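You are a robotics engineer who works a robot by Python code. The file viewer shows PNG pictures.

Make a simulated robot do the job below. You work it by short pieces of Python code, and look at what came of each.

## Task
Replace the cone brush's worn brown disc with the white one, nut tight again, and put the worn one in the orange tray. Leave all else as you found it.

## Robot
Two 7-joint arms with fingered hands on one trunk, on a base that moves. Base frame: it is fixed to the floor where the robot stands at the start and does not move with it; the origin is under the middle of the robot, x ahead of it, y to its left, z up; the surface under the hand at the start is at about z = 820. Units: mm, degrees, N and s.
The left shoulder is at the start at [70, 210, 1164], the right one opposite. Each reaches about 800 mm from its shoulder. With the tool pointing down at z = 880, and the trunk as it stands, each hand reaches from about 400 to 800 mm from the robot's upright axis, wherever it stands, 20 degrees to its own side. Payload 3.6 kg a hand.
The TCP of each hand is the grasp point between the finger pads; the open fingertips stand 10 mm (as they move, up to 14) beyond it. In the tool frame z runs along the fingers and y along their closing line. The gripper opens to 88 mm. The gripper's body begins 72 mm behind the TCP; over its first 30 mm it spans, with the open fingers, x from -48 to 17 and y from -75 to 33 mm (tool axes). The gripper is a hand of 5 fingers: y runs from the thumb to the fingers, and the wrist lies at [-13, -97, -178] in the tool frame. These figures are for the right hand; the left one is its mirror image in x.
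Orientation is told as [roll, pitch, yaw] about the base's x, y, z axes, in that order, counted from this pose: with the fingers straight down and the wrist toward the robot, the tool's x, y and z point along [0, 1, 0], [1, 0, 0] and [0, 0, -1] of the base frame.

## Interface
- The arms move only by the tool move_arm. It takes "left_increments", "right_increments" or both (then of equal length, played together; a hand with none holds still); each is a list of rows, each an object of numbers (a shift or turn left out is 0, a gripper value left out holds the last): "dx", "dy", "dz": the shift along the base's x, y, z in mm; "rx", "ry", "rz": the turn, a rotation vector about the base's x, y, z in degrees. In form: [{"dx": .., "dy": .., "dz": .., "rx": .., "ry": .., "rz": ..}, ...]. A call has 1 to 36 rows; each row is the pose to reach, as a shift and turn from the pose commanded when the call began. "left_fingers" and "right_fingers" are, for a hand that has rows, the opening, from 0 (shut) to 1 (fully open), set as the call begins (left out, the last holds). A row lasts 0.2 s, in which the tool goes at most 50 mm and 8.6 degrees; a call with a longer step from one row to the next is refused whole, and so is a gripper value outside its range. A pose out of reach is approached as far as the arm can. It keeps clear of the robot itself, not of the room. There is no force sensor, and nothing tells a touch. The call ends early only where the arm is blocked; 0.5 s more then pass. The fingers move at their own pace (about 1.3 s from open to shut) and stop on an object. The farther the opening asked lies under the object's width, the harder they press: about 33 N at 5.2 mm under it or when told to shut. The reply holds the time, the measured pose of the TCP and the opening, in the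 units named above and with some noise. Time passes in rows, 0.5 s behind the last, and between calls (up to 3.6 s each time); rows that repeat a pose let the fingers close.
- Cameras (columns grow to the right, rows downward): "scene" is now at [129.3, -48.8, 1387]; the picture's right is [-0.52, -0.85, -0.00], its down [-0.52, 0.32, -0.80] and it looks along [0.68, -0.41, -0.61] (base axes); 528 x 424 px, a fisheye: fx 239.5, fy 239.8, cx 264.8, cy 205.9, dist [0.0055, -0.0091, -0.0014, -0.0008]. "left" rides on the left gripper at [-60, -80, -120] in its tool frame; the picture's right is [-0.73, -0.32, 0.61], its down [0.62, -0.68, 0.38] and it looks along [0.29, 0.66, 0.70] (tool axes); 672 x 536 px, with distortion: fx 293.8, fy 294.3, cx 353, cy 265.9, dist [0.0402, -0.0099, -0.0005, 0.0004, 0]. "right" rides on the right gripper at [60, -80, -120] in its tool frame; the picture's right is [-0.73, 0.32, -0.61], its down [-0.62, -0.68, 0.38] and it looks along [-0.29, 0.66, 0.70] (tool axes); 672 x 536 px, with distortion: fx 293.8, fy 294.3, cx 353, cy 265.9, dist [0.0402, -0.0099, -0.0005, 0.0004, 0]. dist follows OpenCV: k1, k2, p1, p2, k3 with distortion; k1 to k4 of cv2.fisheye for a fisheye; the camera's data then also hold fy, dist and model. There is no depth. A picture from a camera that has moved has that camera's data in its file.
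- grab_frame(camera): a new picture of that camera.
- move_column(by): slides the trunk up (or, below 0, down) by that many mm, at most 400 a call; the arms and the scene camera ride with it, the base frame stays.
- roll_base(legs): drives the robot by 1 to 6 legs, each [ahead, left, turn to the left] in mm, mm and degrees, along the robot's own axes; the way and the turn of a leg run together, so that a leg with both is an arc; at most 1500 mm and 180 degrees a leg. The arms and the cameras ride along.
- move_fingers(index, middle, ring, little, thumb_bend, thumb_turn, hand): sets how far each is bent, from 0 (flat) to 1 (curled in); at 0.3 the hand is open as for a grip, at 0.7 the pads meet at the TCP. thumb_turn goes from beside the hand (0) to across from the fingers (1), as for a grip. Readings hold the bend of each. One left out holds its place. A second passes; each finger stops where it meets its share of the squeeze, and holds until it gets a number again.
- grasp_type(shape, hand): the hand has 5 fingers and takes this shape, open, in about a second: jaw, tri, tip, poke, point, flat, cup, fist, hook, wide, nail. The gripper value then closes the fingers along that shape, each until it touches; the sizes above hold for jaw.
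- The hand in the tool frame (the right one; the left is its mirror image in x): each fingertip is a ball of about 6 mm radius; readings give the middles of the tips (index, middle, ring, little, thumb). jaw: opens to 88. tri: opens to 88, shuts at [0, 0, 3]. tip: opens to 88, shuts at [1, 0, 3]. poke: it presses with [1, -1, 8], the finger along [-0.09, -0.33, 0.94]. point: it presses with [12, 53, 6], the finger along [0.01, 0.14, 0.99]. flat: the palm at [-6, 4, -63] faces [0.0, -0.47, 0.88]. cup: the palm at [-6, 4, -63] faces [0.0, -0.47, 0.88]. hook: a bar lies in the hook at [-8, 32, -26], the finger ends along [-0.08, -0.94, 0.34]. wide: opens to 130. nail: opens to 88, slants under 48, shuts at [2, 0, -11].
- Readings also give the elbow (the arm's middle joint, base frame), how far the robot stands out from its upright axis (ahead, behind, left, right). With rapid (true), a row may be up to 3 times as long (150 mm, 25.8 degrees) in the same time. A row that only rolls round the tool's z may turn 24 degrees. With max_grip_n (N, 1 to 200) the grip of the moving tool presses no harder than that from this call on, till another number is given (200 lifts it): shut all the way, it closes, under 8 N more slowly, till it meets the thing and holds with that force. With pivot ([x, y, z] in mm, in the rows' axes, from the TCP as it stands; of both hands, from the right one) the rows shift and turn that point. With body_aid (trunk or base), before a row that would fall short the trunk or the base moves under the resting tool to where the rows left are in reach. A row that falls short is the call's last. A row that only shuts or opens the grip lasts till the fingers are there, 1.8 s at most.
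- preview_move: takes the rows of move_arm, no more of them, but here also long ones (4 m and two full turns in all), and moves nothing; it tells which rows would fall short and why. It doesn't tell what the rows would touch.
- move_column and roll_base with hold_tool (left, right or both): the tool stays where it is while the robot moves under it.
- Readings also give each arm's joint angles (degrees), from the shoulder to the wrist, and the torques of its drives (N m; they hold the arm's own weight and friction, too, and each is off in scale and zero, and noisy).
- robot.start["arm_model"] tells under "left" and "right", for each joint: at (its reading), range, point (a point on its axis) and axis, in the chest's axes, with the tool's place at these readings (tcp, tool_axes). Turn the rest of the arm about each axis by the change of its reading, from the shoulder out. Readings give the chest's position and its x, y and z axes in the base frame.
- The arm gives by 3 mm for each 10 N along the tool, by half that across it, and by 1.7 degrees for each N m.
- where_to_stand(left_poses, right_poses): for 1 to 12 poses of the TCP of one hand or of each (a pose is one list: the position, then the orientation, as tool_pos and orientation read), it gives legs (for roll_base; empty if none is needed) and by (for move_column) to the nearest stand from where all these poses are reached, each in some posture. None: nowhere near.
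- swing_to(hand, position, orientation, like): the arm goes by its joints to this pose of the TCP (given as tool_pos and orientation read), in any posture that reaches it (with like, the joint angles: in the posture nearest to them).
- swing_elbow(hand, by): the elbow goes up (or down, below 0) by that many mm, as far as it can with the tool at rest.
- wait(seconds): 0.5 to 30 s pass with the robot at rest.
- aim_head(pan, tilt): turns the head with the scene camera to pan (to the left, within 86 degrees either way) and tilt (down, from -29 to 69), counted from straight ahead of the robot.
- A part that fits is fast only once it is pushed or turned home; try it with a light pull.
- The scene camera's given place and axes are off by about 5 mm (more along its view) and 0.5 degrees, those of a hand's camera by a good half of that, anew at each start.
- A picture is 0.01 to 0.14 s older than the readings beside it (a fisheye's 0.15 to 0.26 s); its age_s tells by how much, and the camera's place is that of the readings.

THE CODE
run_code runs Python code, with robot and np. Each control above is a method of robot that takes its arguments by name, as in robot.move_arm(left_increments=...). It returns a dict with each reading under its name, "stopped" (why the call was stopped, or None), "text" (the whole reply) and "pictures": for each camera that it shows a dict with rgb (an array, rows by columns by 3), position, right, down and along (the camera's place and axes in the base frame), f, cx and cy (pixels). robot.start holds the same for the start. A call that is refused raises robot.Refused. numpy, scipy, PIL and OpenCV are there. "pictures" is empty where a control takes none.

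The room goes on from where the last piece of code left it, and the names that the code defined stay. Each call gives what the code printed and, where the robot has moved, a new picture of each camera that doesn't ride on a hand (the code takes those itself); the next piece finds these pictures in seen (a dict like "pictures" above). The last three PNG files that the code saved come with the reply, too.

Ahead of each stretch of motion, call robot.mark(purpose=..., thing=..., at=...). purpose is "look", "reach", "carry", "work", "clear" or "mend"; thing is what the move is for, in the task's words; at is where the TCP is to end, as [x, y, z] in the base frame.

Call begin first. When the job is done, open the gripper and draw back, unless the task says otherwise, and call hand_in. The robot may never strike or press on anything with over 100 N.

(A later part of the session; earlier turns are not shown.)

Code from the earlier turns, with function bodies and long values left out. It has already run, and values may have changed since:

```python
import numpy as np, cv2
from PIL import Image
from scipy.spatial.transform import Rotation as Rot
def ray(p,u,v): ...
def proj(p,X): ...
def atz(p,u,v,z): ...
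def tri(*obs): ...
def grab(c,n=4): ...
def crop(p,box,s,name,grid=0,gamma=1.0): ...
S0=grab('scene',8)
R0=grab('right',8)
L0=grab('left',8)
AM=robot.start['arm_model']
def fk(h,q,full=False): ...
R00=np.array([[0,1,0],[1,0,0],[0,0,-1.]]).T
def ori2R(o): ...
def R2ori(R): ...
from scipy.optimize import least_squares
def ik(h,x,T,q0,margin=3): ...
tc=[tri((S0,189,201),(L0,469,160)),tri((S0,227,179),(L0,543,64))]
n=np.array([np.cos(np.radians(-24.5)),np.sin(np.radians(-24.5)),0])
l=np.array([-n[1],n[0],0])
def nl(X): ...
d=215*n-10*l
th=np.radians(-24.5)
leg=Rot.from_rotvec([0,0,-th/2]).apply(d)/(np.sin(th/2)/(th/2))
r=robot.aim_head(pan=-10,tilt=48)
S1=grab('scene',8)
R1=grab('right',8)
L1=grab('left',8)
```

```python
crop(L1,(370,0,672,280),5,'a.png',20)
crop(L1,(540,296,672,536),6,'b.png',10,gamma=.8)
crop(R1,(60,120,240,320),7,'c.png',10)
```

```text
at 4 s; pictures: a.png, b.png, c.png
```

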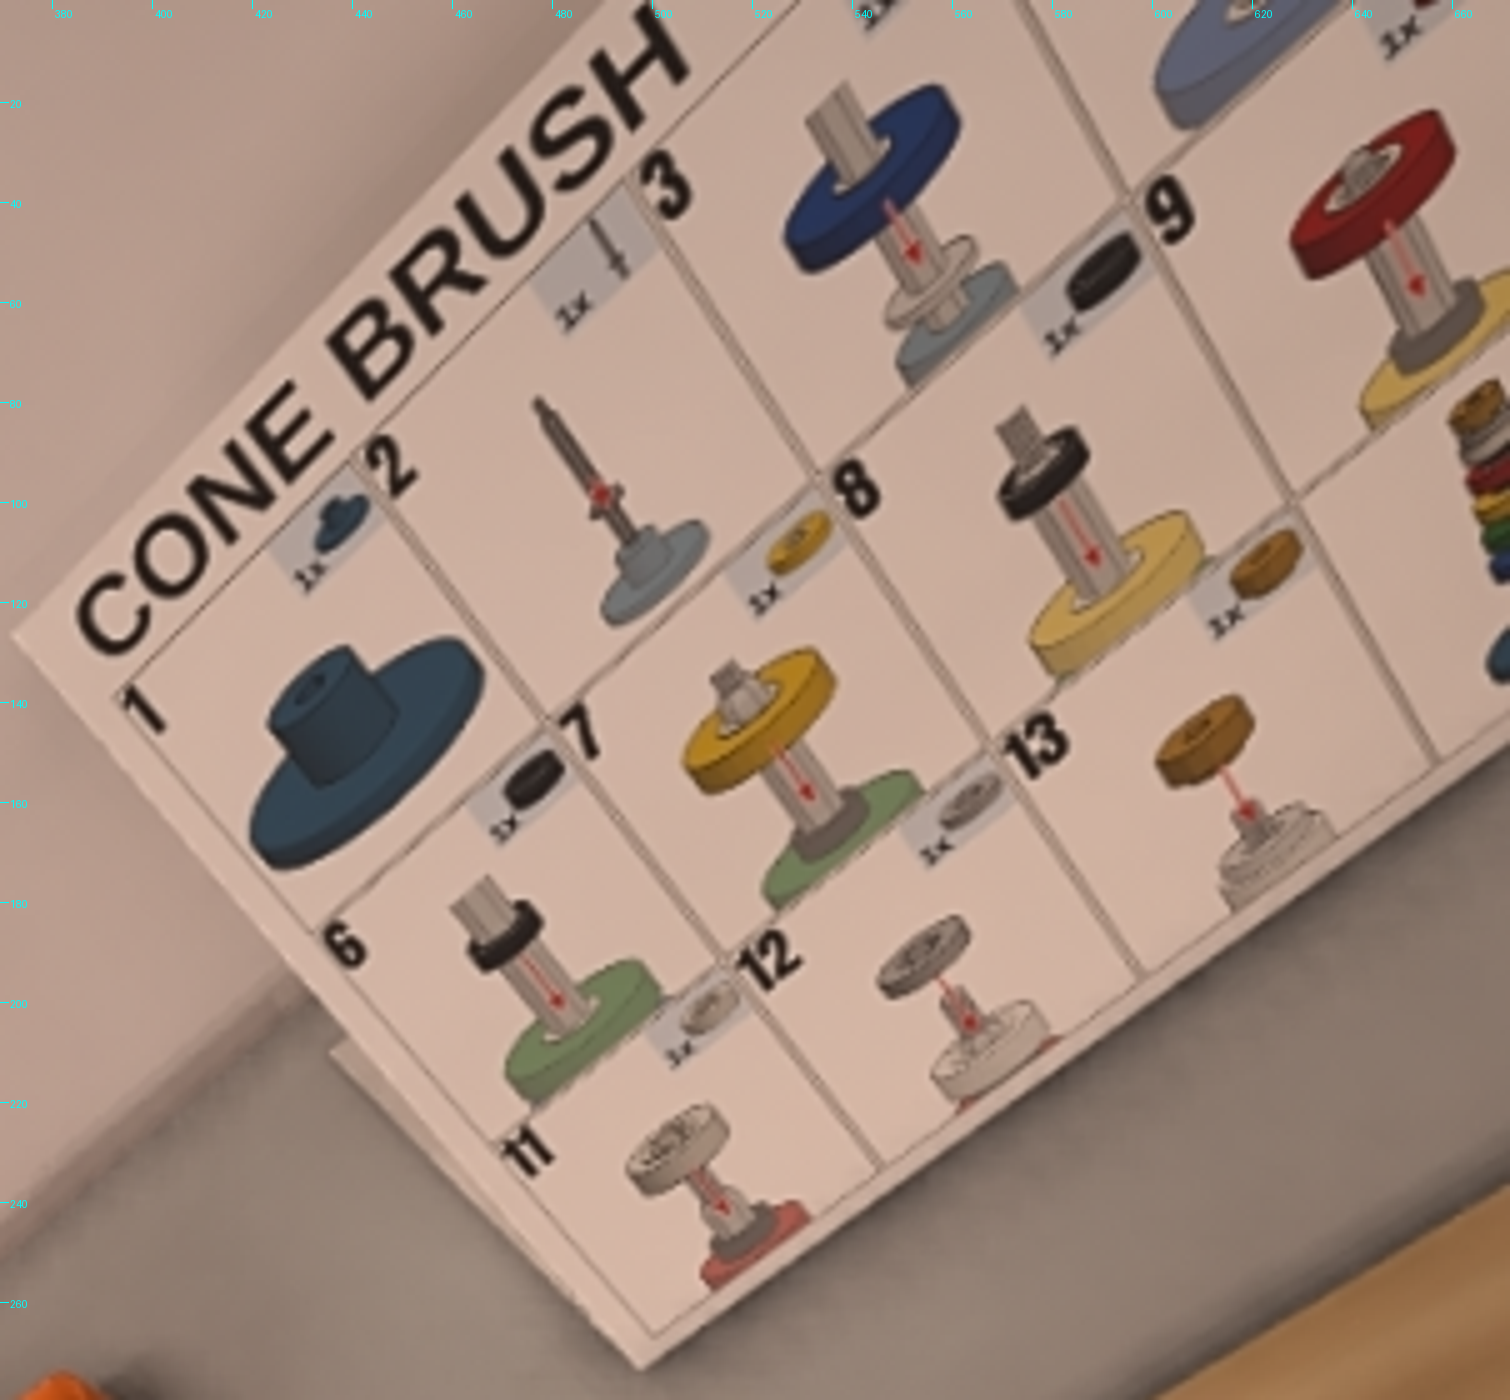

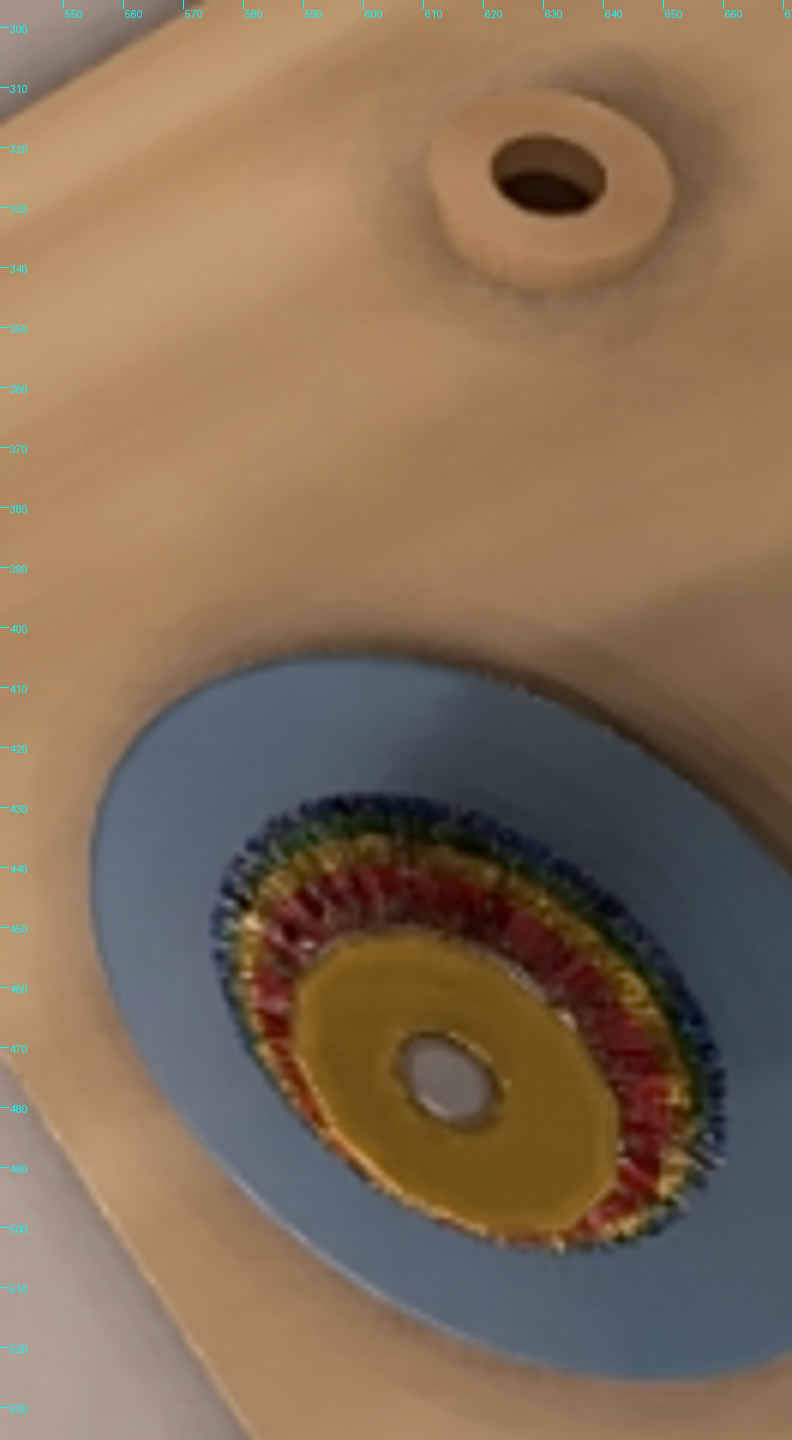

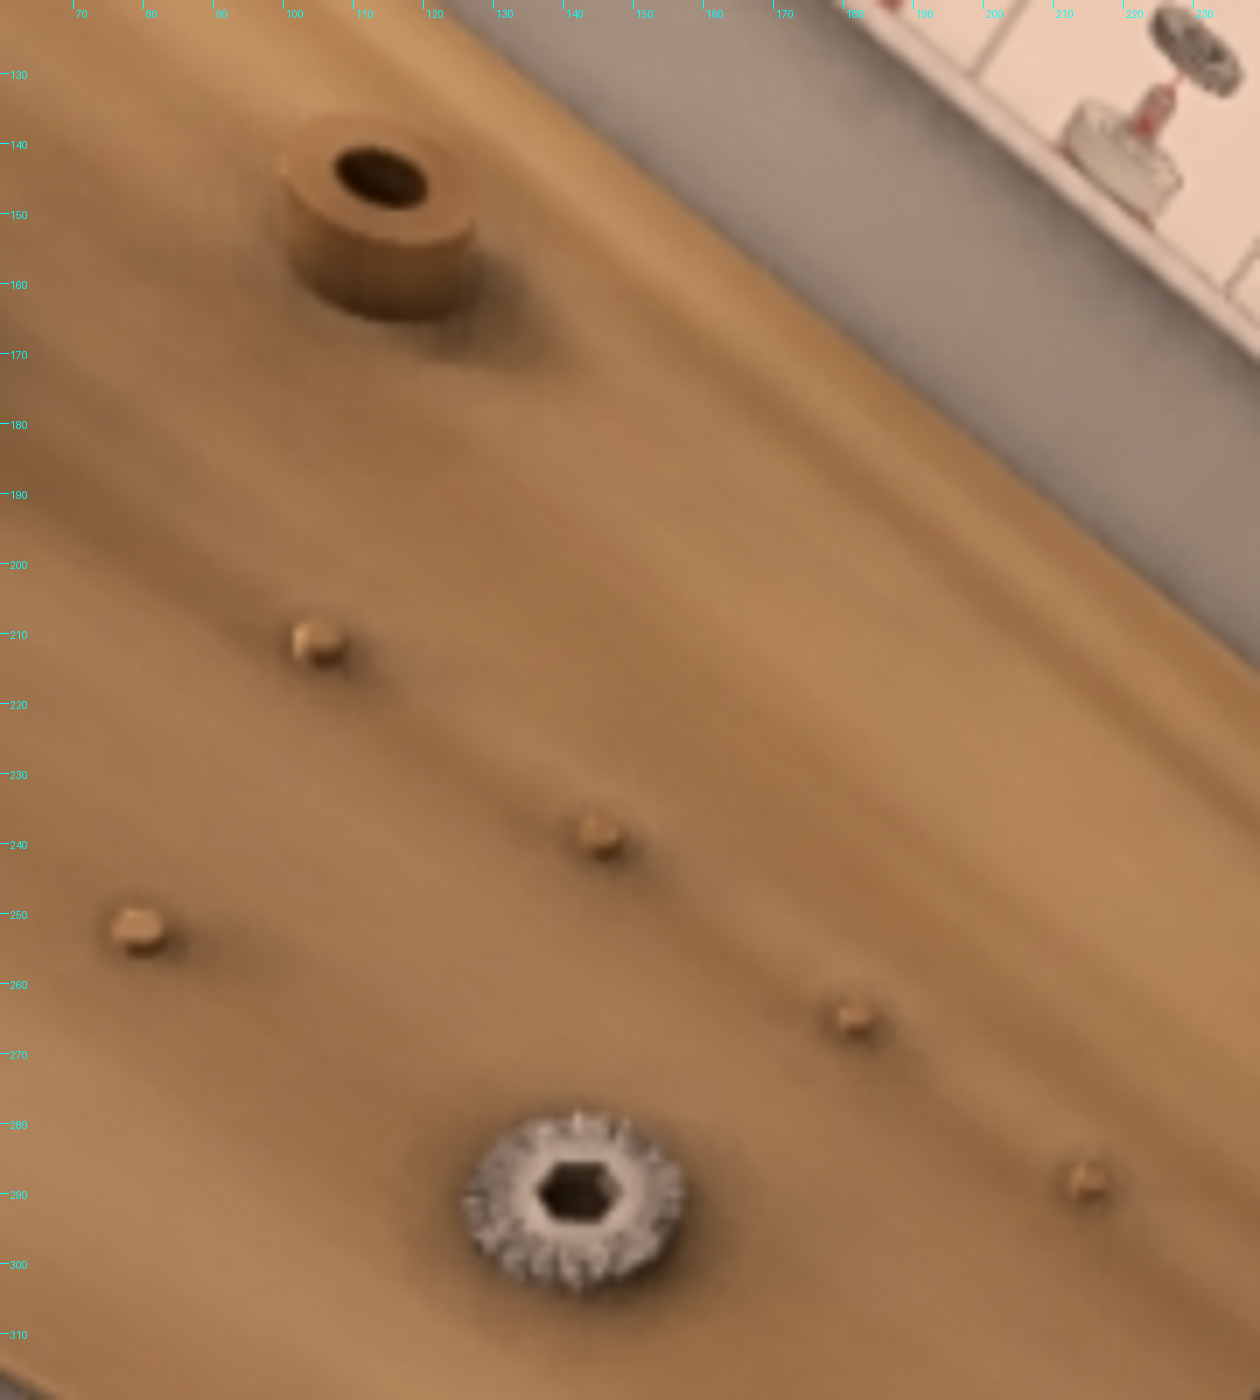

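```python
def tiles(items,name,h=12,s=10,cols=6):
    from PIL import ImageDraw
    W=(2*h+1)*s
    out=Image.new('RGB',(cols*W,((len(items)-1)//cols+1)*W))
    for i,(lab,p,u,v) in enumerate(items):
        M=np.array([[1/s,0,u-(W/2-.5)/s],[0,1/s,v-(W/2-.5)/s]])
        a=cv2.warpAffine(p['rgb'],M,(W,W),flags=cv2.INTER_CUBIC|cv2.WARP_INVERSE_MAP)
        im=Image.fromarray(a);d=ImageDraw.Draw(im)
        c=W/2
        for a0,a1 in [(-20,-5),(5,20)]:
            d.line([(c+a0,c),(c+a1,c)],fill=(0,255,0));d.line([(c,c+a0),(c,c+a1)],fill=(0,255,0))
        d.text((3,3),f'{lab} {u:.1f},{v:.1f}',fill=(0,0,255));d.rectangle([0,0,W-1,W-1],outline=(255,255,255))
        out.paste(im,((i%cols)*W,(i//cols)*W))
    out.save(name)
V=dict(R0=R0,R1=R1,L0=L0,L1=L1,S0=S0,S1=S1)
OBS={
'holder':dict(R0=(305.3,249.1),R1=(113.9,144.9),L1=(631,324.7),S0=(289,212.8),S1=(282.5,210.1)),
'rod':dict(R0=(268.6,166.1),L1=(614.2,475.5),S0=(261.7,198.2),S1=(247.1,206.9)),
'peg1':dict(R0=(284.3,295.9),R1=(104.9,210.2),S1=(309.7,234.9)),
'peg2':dict(R0=(300.5,323.5),R1=(145.2,238.1),S1=(329.7,231.3)),
'peg3':dict(R0=(317.1,350.5),R1=(181.4,264.5),S1=(348.7,227.9)),
'peg5':dict(R0=(262.1,324.1),R1=(79.2,251.6),S0=(322.5,245),S1=(325.1,253.1)),
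'white':dict(R0=(290.4,367),R1=(142.2,289.9),S0=(347.8,239.8),S1=(354.5,244.9)),
'bFL':dict(R0=(135.5,201.5),S0=(242,273),S1=(228.3,296.9)),
'bFR':dict(R0=(296,469),R1=(191,386),S0=(387.5,252.8),S1=(400.1,258.9)),
'bBR':dict(R1=(287,257),S0=(357,202.5),S1=(362.7,189.7)),
'bBL':dict(R0=(278,177),R1=(33,49),L0=(620,141),L1=(470,361),S0=(238,212),S1=(219.5,209.5)),
'cTL':dict(R0=(440,137),L1=(371.9,126.1),S0=(260.5,124.7),S1=(242.5,95)),
'cBL':dict(R0=(330,213.5),R1=(153,97),L1=(497.5,273.1),S0=(265.5,197.3),S1=(253,185.8)),
'cBR':dict(R1=(328,243),S0=(358,190),S1=(362.5,170.5)),
'tFL':dict(R0=(11,36),L0=(451,374),S0=(146,286),S1=(120,314)),
}
it=[(k+' '+c,V[c],*uv) for k in list(OBS)[7:] for c,uv in OBS[k].items()]
tiles(it,'a.png')
```

```text
at 4 s; pictures: a.png
```

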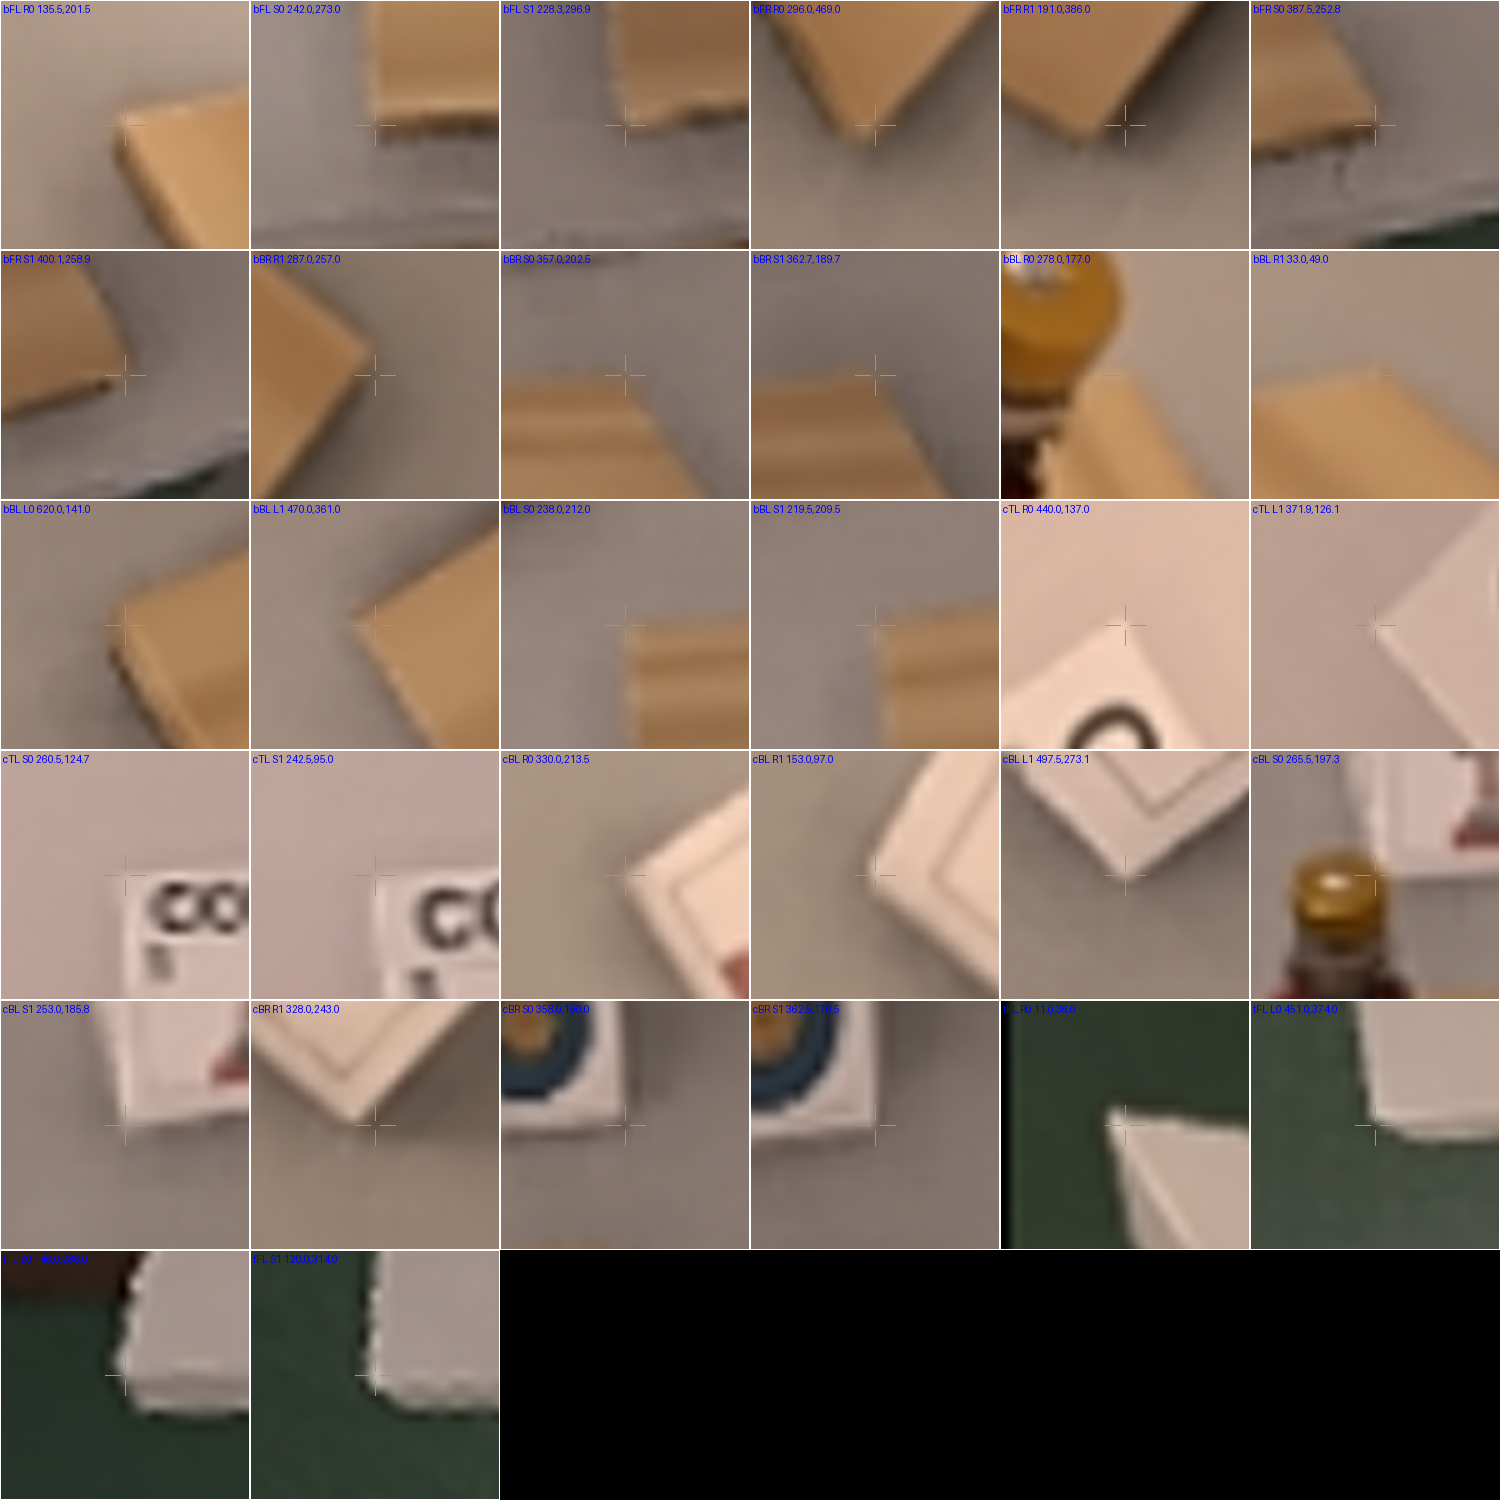

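```python
OBS.update({
'bFL':dict(R0=(134.6,200.6),S0=(241.7,272.3),S1=(227.9,296.7)),
'bFR':dict(R0=(294.8,471),R1=(187.5,387.8),S0=(388.5,252.3),S1=(401.1,258.7)),
'bBR':dict(R1=(286.7,254.5),S0=(357,202.2),S1=(362.7,189.3)),
'bBL':dict(R0=(277.8,176.2),R1=(33.5,48.3),L0=(618.7,139.3),L1=(467.5,360.4),S0=(238,212),S1=(219.3,209.3)),
'cTL':dict(R0=(439.3,136.2),L1=(371.7,126.1),S0=(260,124.4),S1=(242.2,94.8)),
'cBL':dict(R0=(329.8,213.3),R1=(152.3,96.8),L1=(497.3,273.7),S1=(252.8,186.2)),
'cBR':dict(R1=(326,242.8),S0=(357.9,189.7),S1=(362.5,170.5)),
'tFL':dict(R0=(9.3,34.2),L0=(450.5,373.3),S0=(145.1,284.8),S1=(119.3,314.3)),
})
CAL={'R':np.zeros(6),'L':np.zeros(6),'S':np.zeros(6)}
def corr(p,c,extra=None):
    A=np.array([p['right'],p['down'],p['along']]).T
    U,_,Vt=np.linalg.svd(A);A=U@Vt
    q=dict(p);pos=p['position']+A@c[:3];A=A@Rot.from_rotvec(np.radians(c[3:])).as_matrix()
    if extra is not None:
        pos=pos+extra[:3];A=Rot.from_rotvec(np.radians(extra[3:])).as_matrix()@A
    q['position']=pos;q['right'],q['down'],q['along']=A.T
    return q
def BA(verbose=True):
    names=list(OBS);views=[v for v in V if any(v in o for o in OBS.values())]
    X0=[tri(*[(V[c],*uv) for c,uv in OBS[k].items()])[0] for k in names]
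    nv=len(views)
    def unpack(x):
        cal={'R':x[:6],'L':x[6:12],'S':x[12:18]};od=x[18:21];ex=x[21:21+6*nv].reshape(-1,6);X=x[21+6*nv:].reshape(-1,3)
        return cal,od,ex,X
    def cams(cal,od,ex):
        C={}
        for i,v in enumerate(views):
            q=corr(V[v],cal[v[0]],ex[i])
            if v[1:]=='0':
                Rz=Rot.from_rotvec([0,0,np.radians(od[2])]).as_matrix()
                q['position']=Rz@q['position']+[od[0],od[1],0]
                for k in ['right','down','along']: q[k]=Rz@q[k]
            C[v]=q
        return C
    def f(x):
        cal,od,ex,X=unpack(x);C=cams(cal,od,ex);r=[]
        for v in views:
            idx=[i for i,k in enumerate(names) if v in OBS[k]]
            r.append((proj(C[v],X[idx])-np.array([OBS[names[i]][v] for i in idx])).ravel()/0.4)
        r+= [cal['R']/([2]*3+[.25]*3),cal['L']/([2]*3+[.25]*3),cal['S']/([4]*3+[.5]*3),od/[5,5,.5],(ex/([.5]*3+[.07]*3)).ravel()]
        return np.concatenate(r)
    s=least_squares(f,np.r_[np.zeros(21+6*nv),np.ravel(X0)],loss='soft_l1')
    cal,od,ex,X=unpack(s.x);C=cams(cal,od,ex)
    cov=np.linalg.inv(s.jac.T@s.jac);sd=np.sqrt(np.diag(cov))
    if verbose:
        print('cost',s.cost,{k:v.round(2) for k,v in cal.items()},od.round(2),'sd',sd[:12].round(2))
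        for i,k in enumerate(names):
            print(k,X[i].round(1),sd[21+6*nv+3*i:24+6*nv+3*i].round(1),{v:round(float(np.linalg.norm(proj(C[v],X[i])[0]-uv)),1) for v,uv in OBS[k].items()})
    CAL.update(cal)
    return dict(zip(names,X)),C
P,C=BA()
```

```text
cost 15.690104889109945 {'R': array([ 0.22,  2.04, -2.16, -0.14, -0.15, -0.26]), 'L': array([-0.47,  0.72,  0.95,  0.03, -0.13,  0.  ]), 'S': array([  1.01, -10.03,   3.73,  -0.06,  -0.16,   0.69])} [-1.56 -1.47  0.13] sd [1.75 2.63 2.04 0.2  0.17 0.19 1.84 1.84 2.03 0.21 0.23 0.16]
holder [ 652.1 -466.4  859.5] [2.9 2.1 4.2] {'R0': 0.0, 'R1': 0.5, 'L1': 0.1, 'S0': 0.2, 'S1': 0.4}
rod [ 609.4 -331.3 1001.8] [2.3 1.8 3.3] {'R0': 0.1, 'L1': 0.1, 'S0': 0.2, 'S1': 0.1}
peg1 [ 553.  -486.5  836.5] [2.7 2.1 4.5] {'R0': 0.6, 'R1': 0.4, 'S1': 0.2}
peg2 [ 528.  -541.2  835.6] [2.7 2.2 4.6] {'R0': 0.6, 'R1': 0.6, 'S1': 0.1}
peg3 [ 502.3 -595.3  835.7] [2.7 2.5 4.7] {'R0': 0.4, 'R1': 0.1, 'S1': 0.3}
peg5 [ 484.5 -481.8  833.8] [2.4 2.  4.5] {'R0': 0.1, 'R1': 0.0, 'S0': 0.2, 'S1': 0.0}
white [ 447.3 -559.8  844.4] [2.4 2.3 4.6] {'R0': 0.1, 'R1': 0.3, 'S0': 0.2, 'S1': 0.5}
bFL [ 532.1 -212.5  829.6] [2.6 2.3 4.9] {'R0': 0.2, 'S0': 0.1, 'S1': 0.5}
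bFR [ 328.5 -647.6  832.1] [2.5 2.8 4.8] {'R0': 0.2, 'R1': 0.1, 'S0': 0.3, 'S1': 0.2}
bBR [ 581.8 -764.8  833.8] [3.5 3.8 5.2] {'R1': 0.1, 'S0': 0.2, 'S1': 0.1}
bBL [ 787.3 -329.7  830.2] [3.7 2.2 4.5] {'R0': 0.2, 'R1': 0.1, 'L0': 0.1, 'L1': 0.1, 'S0': 0.1, 'S1': 0.3}
cTL [ 956.7 -533.1 1086. ] [5.7 3.  3.4] {'R0': 0.1, 'L1': 0.1, 'S0': 0.1, 'S1': 0.4}
cBL [ 821.  -473.4  822.5] [4.1 2.4 4.8] {'R0': 0.1, 'R1': 0.2, 'L1': 0.1, 'S1': 0.4}
cBR [ 654.8 -862.8  820.9] [4.5 5.1 5.8] {'R1': 0.0, 'S0': 0.2, 'S1': 0.2}
tFL [636.6  70.5 819.5] [3.3 4.  5.2] {'R0': 0.1, 'L0': 0.2, 'S0': 0.2, 'S1': 0.3}
at 4 s; pictures: none, as the robot has not moved
```

```python
from PIL import ImageDraw
def circ(c,r,nn=60,Rm=None,a0=0):
    a=np.linspace(0,2*np.pi,nn+1)+np.radians(a0);Q=np.stack([r*np.cos(a),r*np.sin(a),0*a],1)
    if Rm is not None: Q=Q@Rm.T
    return np.array(c)+Q
def overlay(p,box,s,curves,name,gamma=1.,grid=10):
    im=crop(p,box,s,name,grid,gamma);d=ImageDraw.Draw(im)
    cols=[(0,255,0),(255,0,255),(0,255,255),(255,255,0),(255,80,80),(255,255,255)]
    for i,cv in enumerate(curves):
        uv=(proj(p,cv)-np.array(box[:2])+.5)*s
        if len(uv)==1: x,y=uv[0];d.line([(x-6,y),(x+6,y)],fill=cols[i%6]);d.line([(x,y-6),(x,y+6)],fill=cols[i%6])
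        else: d.line([tuple(x) for x in uv],fill=cols[i%6])
    im.save(name);return im
ax=P['rod'][:2]
cs=[circ([*ax,z],r) for z,r in [(1002,16),(992,16),(984,16),(968,18),(954,22),(935,25),(916,28),(897,31),(838,55),(838,20)]]
overlay(C['R0'],(195,150,295,255),13,cs,'a.png',.7)
overlay(C['S1'],(225,195,280,270),16,cs,'b.png',.7)
crop(C['R0'],(195,150,295,255),13,'c.png',10,.6)
```

```text
at 4 s; pictures: a.png, b.png, c.png
```

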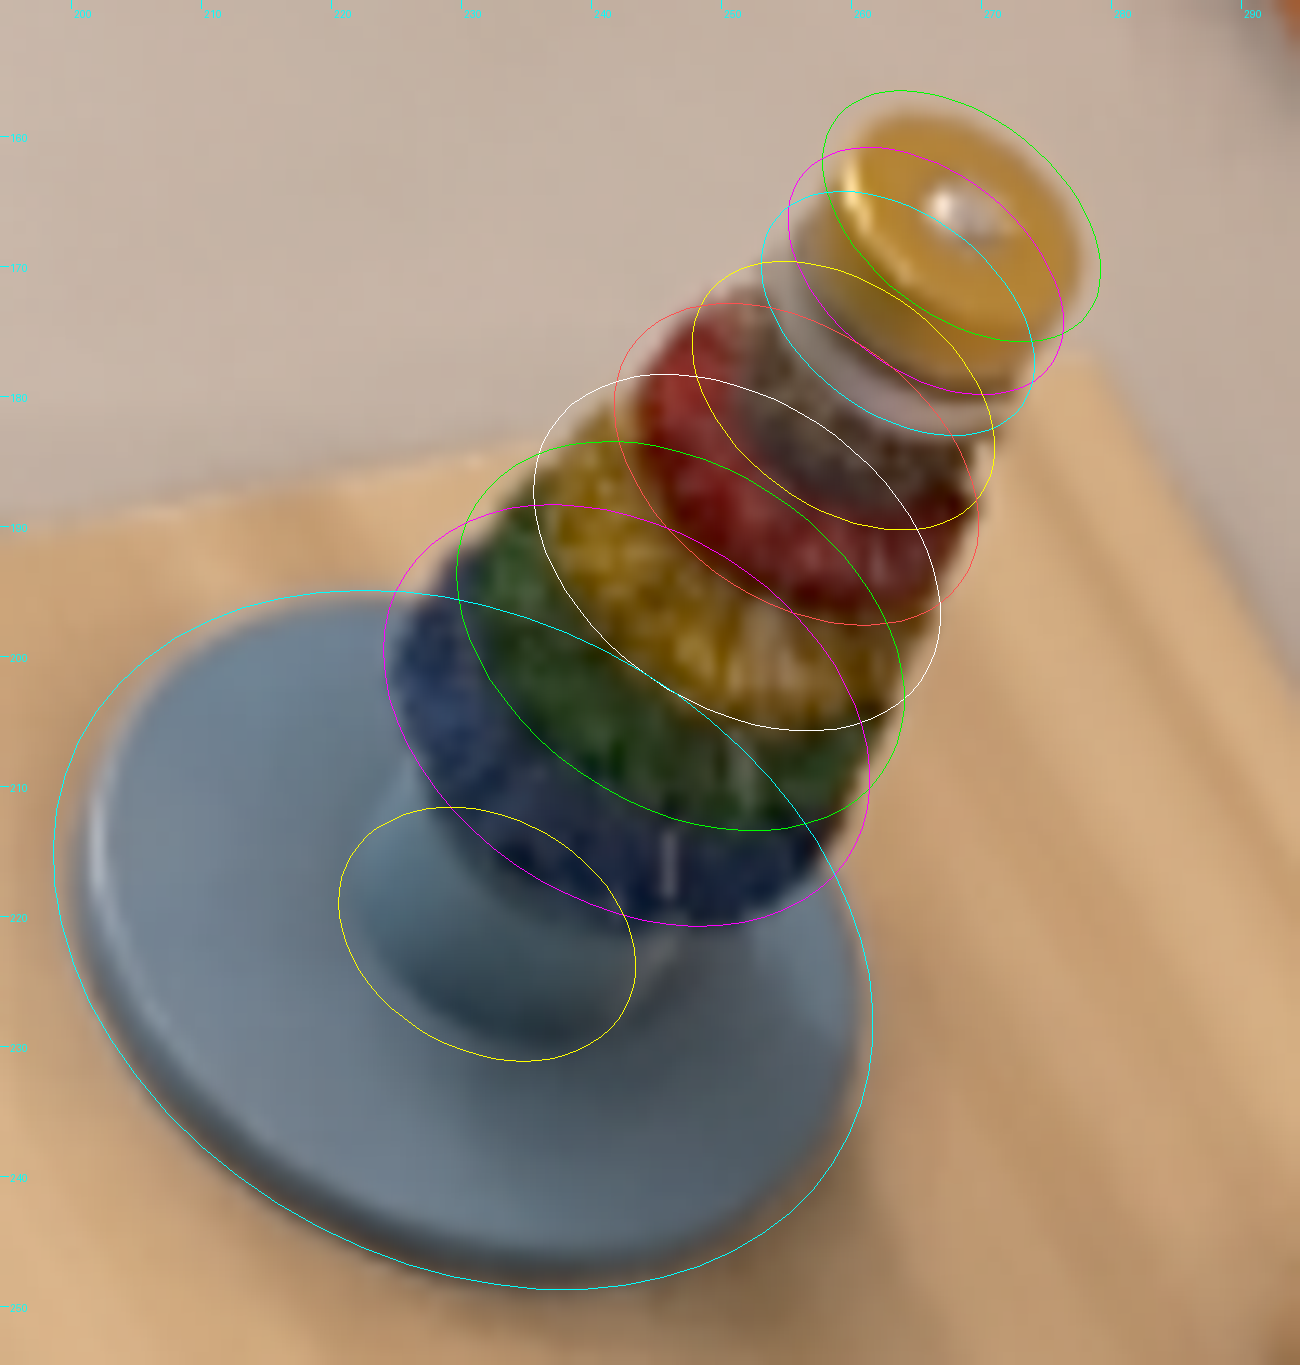

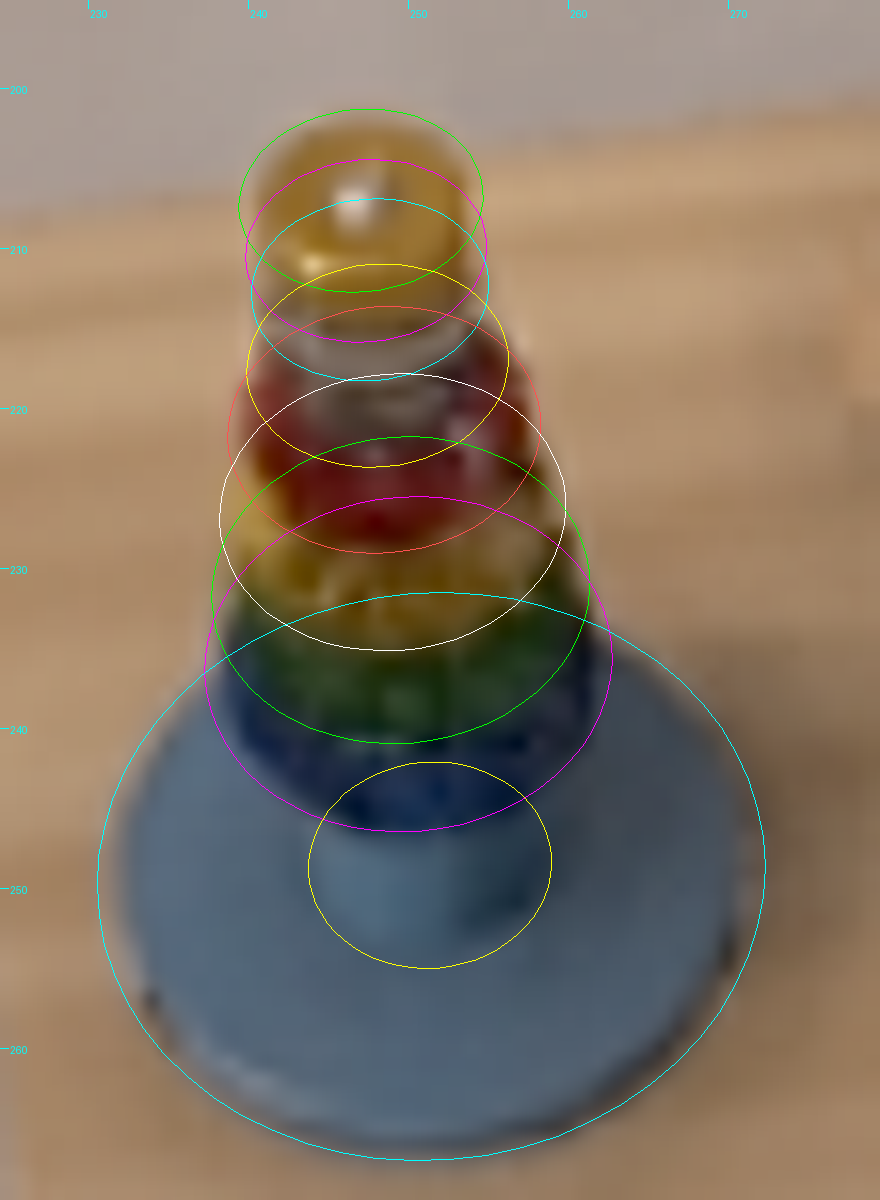

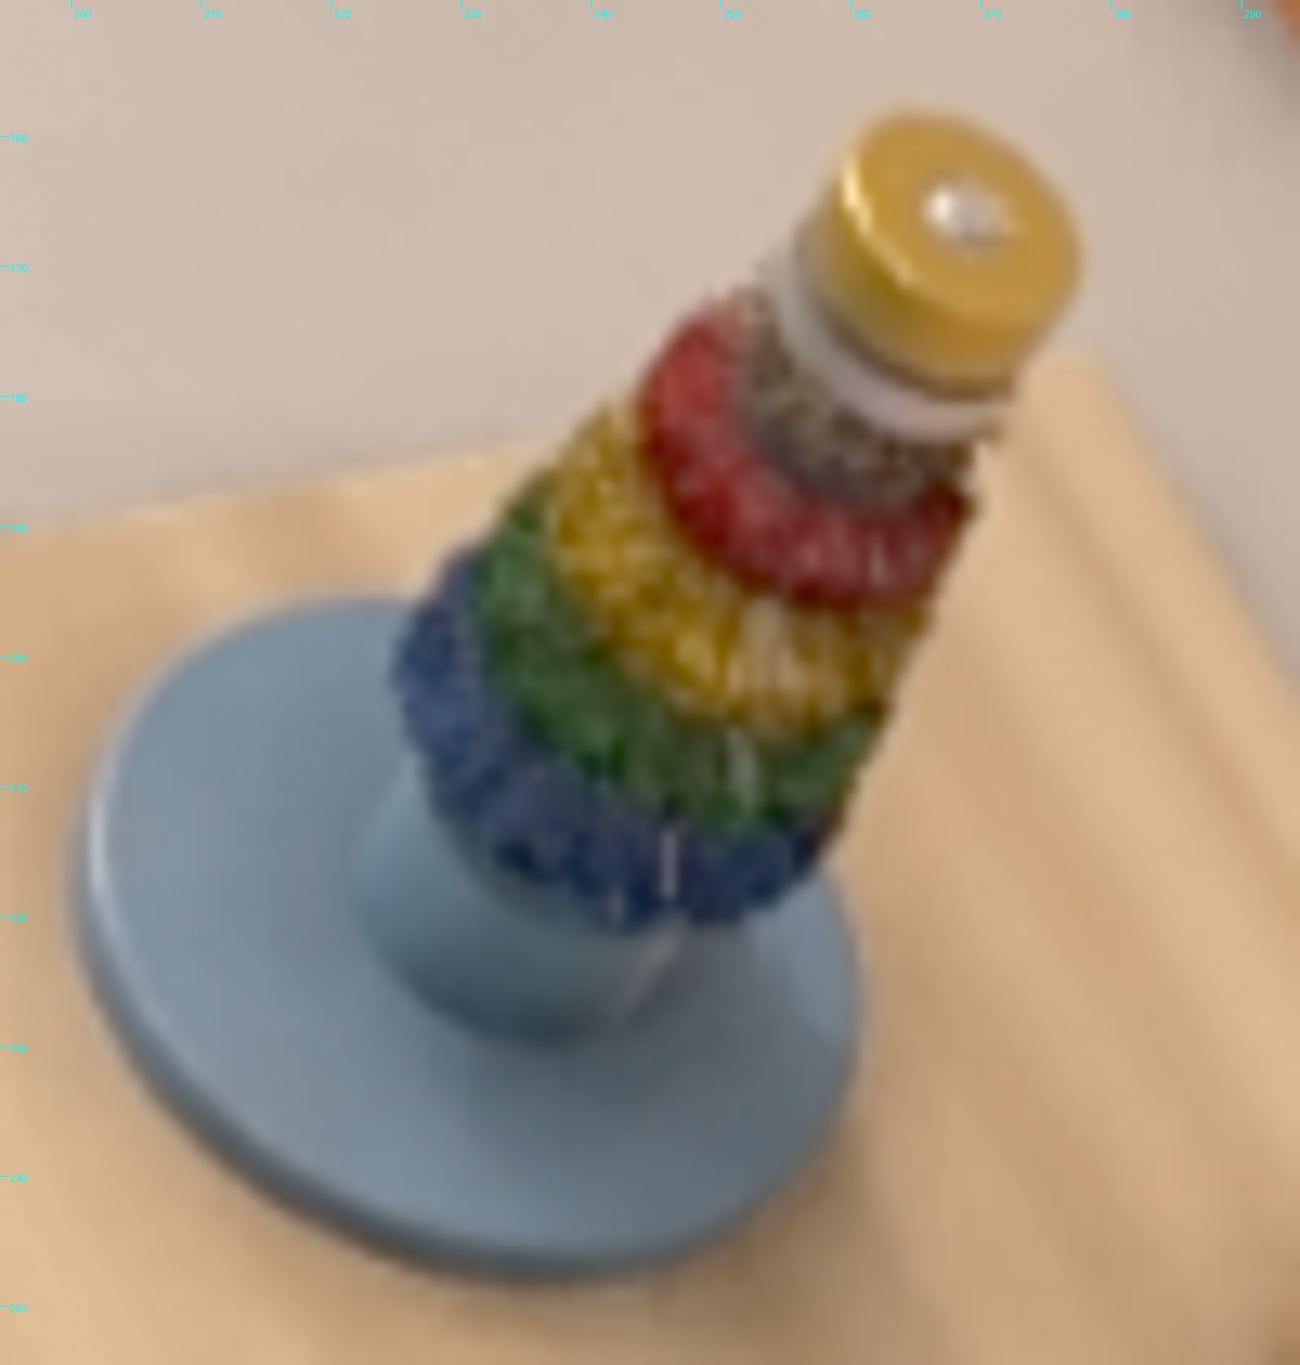

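```python
from scipy.interpolate import CubicSpline, PchipInterpolator
from scipy.spatial.transform import RotationSpline, Slerp
HD=-24.5
def Rz(a): return Rot.from_rotvec([0,0,np.radians(a)]).as_matrix()
B0=np.array([194.4,-97.0,0])
def W(x,y,z): return B0+Rz(HD)@np.array([x,y,0.])+[0,0,z]
def rel(X): return Rz(-HD)@(np.array(X)-B0)
def O(roll,pitch,yaw): return ori2R([roll,pitch,yaw+HD])
last=r
CMD={h:[np.array(r[h+'_tool_pos'],float),ori2R(r[h+'_orientation'])] for h in ['left','right']}
def path(h,wps,N=None,v=40,w=7.5,ease=True):
    ps=[CMD[h][0]]+[np.array(p,float) for p,R in wps];Rs=[CMD[h][1]]
    for p,R in wps: Rs.append(Rs[-1] if R is None else R)
    seg=[max(np.linalg.norm(ps[i+1]-ps[i])/v,np.degrees(Rot.from_matrix(Rs[i+1]@Rs[i].T).magnitude())/w,1e-3) for i in range(len(wps))]
    t=np.r_[0,np.cumsum(seg)];T=t[-1]
    f=PchipInterpolator(t,np.array(ps)) if len(ps)>2 else (lambda s: ps[0]+(ps[1]-ps[0])*s/T)
    g=Slerp(t,Rot.from_matrix(np.array(Rs)))
    n0=N or max(1,int(np.ceil(T))+(2 if ease and T>1.5 else 0))
    while True:
        if ease and n0>=4:
            sp=np.ones(n0);sp[0]=.5;sp[-1]=.35;sp[-2]=.75;s=np.cumsum(sp)/sp.sum()*T
        else: s=np.arange(1,n0+1)/n0*T
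        s[-1]=T;s=np.clip(s,0,T)
        out=[(np.array(f(x)),g(x).as_matrix()) for x in s]
        pp=[(ps[0],Rs[0])]+out
        ok=all(np.linalg.norm(pp[i+1][0]-pp[i][0])<49 and np.degrees(Rot.from_matrix(pp[i+1][1]@pp[i][1].T).magnitude())<max(8.5,w+1) for i in range(n0))
        if ok or N: return out
        n0+=1
def rows(h,poses):
    p0,R0_=CMD[h];o=[]
    for p,R in poses:
        d=p-p0;rv=np.degrees(Rot.from_matrix(R@R0_.T).as_rotvec())
        o.append(dict(zip(['dx','dy','dz','rx','ry','rz'],[round(float(x),3) for x in np.r_[d,rv]])))
    return o
def state(r,hs=('left','right')):
    for h in hs:
        print(h,'pos',r[h+'_tool_pos'],'ori',r[h+'_orientation'],'err',(np.array(r[h+'_tool_pos'])-CMD[h][0]).round(1),np.degrees(Rot.from_matrix(ori2R(r[h+'_orientation'])@CMD[h][1].T).as_rotvec()).round(1),'open',r[h+'_opening'],'\n   q',r[h+'_joint angles'],'tq',r[h+'_joint torques'],'\n   tips',r[h+'_fingertips'],r[h+'_bend'])
    if r['stopped']: print('STOPPED',r['stopped'])
def run(left=None,right=None,preview=False,quiet=False,**kw):
    global last
    a={}
    if left is not None and right is not None:
        m=max(len(left),len(right));left=left+[left[-1]]*(m-len(left));right=right+[right[-1]]*(m-len(right))
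    if left is not None: a['left_increments']=rows('left',left)
    if right is not None: a['right_increments']=rows('right',right)
    if preview:
        t=robot.preview_move(**a)['text'];print(t);return
    r=robot.move_arm(**a,**kw);last=r
    if left is not None: CMD['left']=list(left[-1])
    if right is not None: CMD['right']=list(right[-1])
    if not quiet: state(r,[h for h,x in (('left',left),('right',right)) if x is not None])
    first=r['text'].split('\n')[0]
    if not first.startswith('t:') or r['stopped']: print('TEXT',r['text'][:600])
    return r
def mark(purpose,thing,at): robot.mark(purpose=purpose,thing=thing,at=[round(float(v),1) for v in at])
AX=np.array([*P['rod'][:2],0])
RLh=O(-80,0,10)
Lpre=AX+[0,0,900]-75*RLh[:,2]
print(rel(AX),rel(Lpre))
lp=path('left',[(W(510,85,1060),O(-45,0,5)),(Lpre,RLh)])
rp=path('right',[(W(440,-200,1130),O(0,0,-30)),(AX+[0,0,1050],O(0,0,-55))])
N=max(len(lp),len(rp));print(len(lp),len(rp))
lp=path('left',[(W(510,85,1060),O(-45,0,5)),(Lpre,RLh)],N)
rp=path('right',[(W(440,-200,1130),O(0,0,-30)),(AX+[0,0,1050],O(0,0,-55))],N)
run(lp,rp,preview=True)
run(None,rp+[(AX+[0,0,999],O(0,0,y)) for y in range(-55,150,15)],preview=True)
```

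```text
[474.78714636 -41.16018797   0.        ] [461.96139098  31.57828531 913.02361333]
13 14
right hand would fall short: row 10, 11, 12, 13, 14 (row 10: joint 2, 6 at its end (1 is at the shoulder); short by 25.0 mm and 4.0 degrees; another posture of the arm reaches the last pose; with body_aid the robot looks for a place from which the rows are in reach)
left fingertips at the last pose, as now bent (base frame): [[674.0, -273.0, 918.0], [675.0, -271.0, 904.0], [676.0, -266.0, 891.0], [679.0, -248.0, 881.0], [578.0, -246.0, 913.0]]
right fingertips at the last pose, as now bent (base frame): [[621.0, -377.0, 1048.0], [608.0, -380.0, 1047.0], [594.0, -383.0, 1050.0], [581.0, -383.0, 1066.0], [599.0, -280.0, 1049.0]]
right hand would fall short: row 10, 11, 12, 13, 14, 15, 16, 17, 18, 19, 20, 26, 27, 28 (row 10: joint 2, 6 at its end (1 is at the shoulder); short by 25.0 mm and 4.0 degrees; another posture of the arm reaches the last pose; with body_aid the robot looks for a place from which the rows are in reach)
right fingertips at the last pose, as now bent (base frame): [[582.0, -287.0, 997.0], [594.0, -280.0, 996.0], [607.0, -274.0, 999.0], [620.0, -271.0, 1015.0], [629.0, -375.0, 998.0]]
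at 4 s; pictures: scene
```

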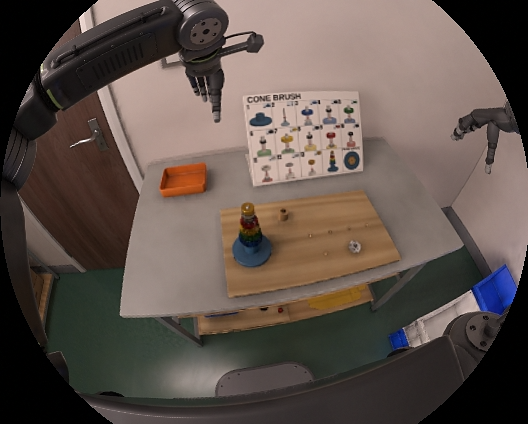

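```python
def chest(X,zc=1164): return rel(X)-[0,0,zc]
np.set_printoptions(suppress=True,linewidth=200)
for zc in [1164,1264,1364]:
    print('chest',zc)
    q0=np.array(last['right_joint angles'])
    for a in np.linspace(0,1,8): q0,e=ik('right',np.array([355,-446,35])*(1-a)+a*chest(AX+[0,0,999],zc),ori2R([0,0,30*a]),q0,6)
    res={}
    for sg in [-1,1]:
        q=q0.copy()
        for y in range(30,sg*200,sg*10):
            q,e=ik('right',chest(AX+[0,0,999],zc),ori2R([0,0,y]),q,4);res[y]=(q.round(),round(e,1),fk('right',q,True)[2][3].round())
            if e>3: break
    for y in sorted(res):
        if y%20==0 or res[y][1]>1: print(y,*res[y])
```

```text
chest 1164
30 [-62. 143.  61. 122.  67. -46.  67.] 9.1 [ 304. -373.  111.]
chest 1264
-100 [ 116.  -11. -143.   84.  125.  -77.  167.] 10.6 [ 346. -132.  110.]
-90 [ 116.  -12. -143.   85.  121.  -77.  161.] 1.3 [ 343. -126.  111.]
-80 [ 116.   -9. -140.   89.  111.  -77.  158.] 0.0 [ 347. -139.  111.]
-60 [ 114.   -3. -134.   99.   93.  -77.  152.] 0.0 [ 355. -174.  107.]
-40 [ 111.    5. -129.  107.   75.  -77.  143.] 0.0 [ 361. -215.   95.]
-20 [ 105.   16. -123.  114.   58.  -77.  127.] 0.0 [ 363. -269.   66.]
0 [  91.   29. -109.  118.   44.  -77.  100.] 0.0 [ 350. -332.   -1.]
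20 [ 66.  37. -81. 119.  39. -76.  63.] 0.0 [ 311. -368. -100.]
40 [ 68.  41. -82. 116.  50. -62.  40.] 0.0 [ 304. -386.  -87.]
60 [ 70.  42. -82. 111.  68. -53.  10.] 0.0 [ 303. -391.  -79.]
80 [ 70.  40. -80. 103.  87. -56. -22.] 0.0 [ 308. -382.  -82.]
100 [ 69.  35. -77.  94. 100. -66. -49.] 0.0 [ 320. -362.  -87.]
120 [ 71.  29. -78.  84. 109. -77. -71.] 0.0 [ 336. -335.  -83.]
140 [  88.   22. -104.   75.  130.  -77.  -97.] 0.0 [ 362. -300.  -15.]
160 [ 105.    6. -137.   68.  160.  -77. -130.] 1.6 [ 370. -222.   59.]
170 [ 107.    3. -141.   70.  160.  -77. -138.] 10.3 [ 368. -207.   69.]
chest 1364
-100 [  98.  -11. -143.   72.  114.  -77.  168.] 9.7 [ 366. -133.   18.]
-80 [  98.  -10. -140.   80.   99.  -77.  163.] 0.0 [ 367. -139.   21.]
-60 [  97.   -4. -136.   90.   80.  -77.  156.] 0.0 [ 373. -168.   18.]
-40 [  95.    4. -132.   98.   62.  -77.  146.] 0.0 [ 376. -207.    7.]
-20 [  88.   15. -124.  105.   44.  -77.  128.] 0.0 [ 370. -262.  -24.]
0 [  67.   29. -100.  109.   26.  -77.   94.] 0.0 [ 327. -332. -112.]
20 [ 38.  31. -65. 110.  21. -72.  48.] 0.0 [ 250. -343. -208.]
40 [ 43.  35. -67. 108.  36. -60.  27.] 0.0 [ 257. -364. -186.]
60 [ 48.  37. -70. 102.  57. -52.  -1.] 0.0 [ 269. -370. -168.]
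80 [ 51.  35. -70.  94.  77. -55. -32.] 0.0 [ 281. -361. -161.]
100 [ 53.  30. -69.  85.  90. -65. -58.] 0.0 [ 297. -339. -159.]
120 [ 56.  24. -71.  75.  96. -77. -79.] 0.0 [ 316. -310. -152.]
140 [  72.   19.  -96.   65.  118.  -77. -102.] 0.0 [ 352. -281.  -94.]
160 [  87.    6. -129.   56.  145.  -77. -129.] 0.0 [ 374. -217.  -35.]
170 [  91.   -1. -143.   54.  157.  -77. -142.] 3.0 [ 374. -183.  -15.]
180 [  92.   -2. -143.   57.  153.  -77. -148.] 10.1 [ 374. -178.   -9.]
at 4 s; pictures: none, as the robot has not moved
```

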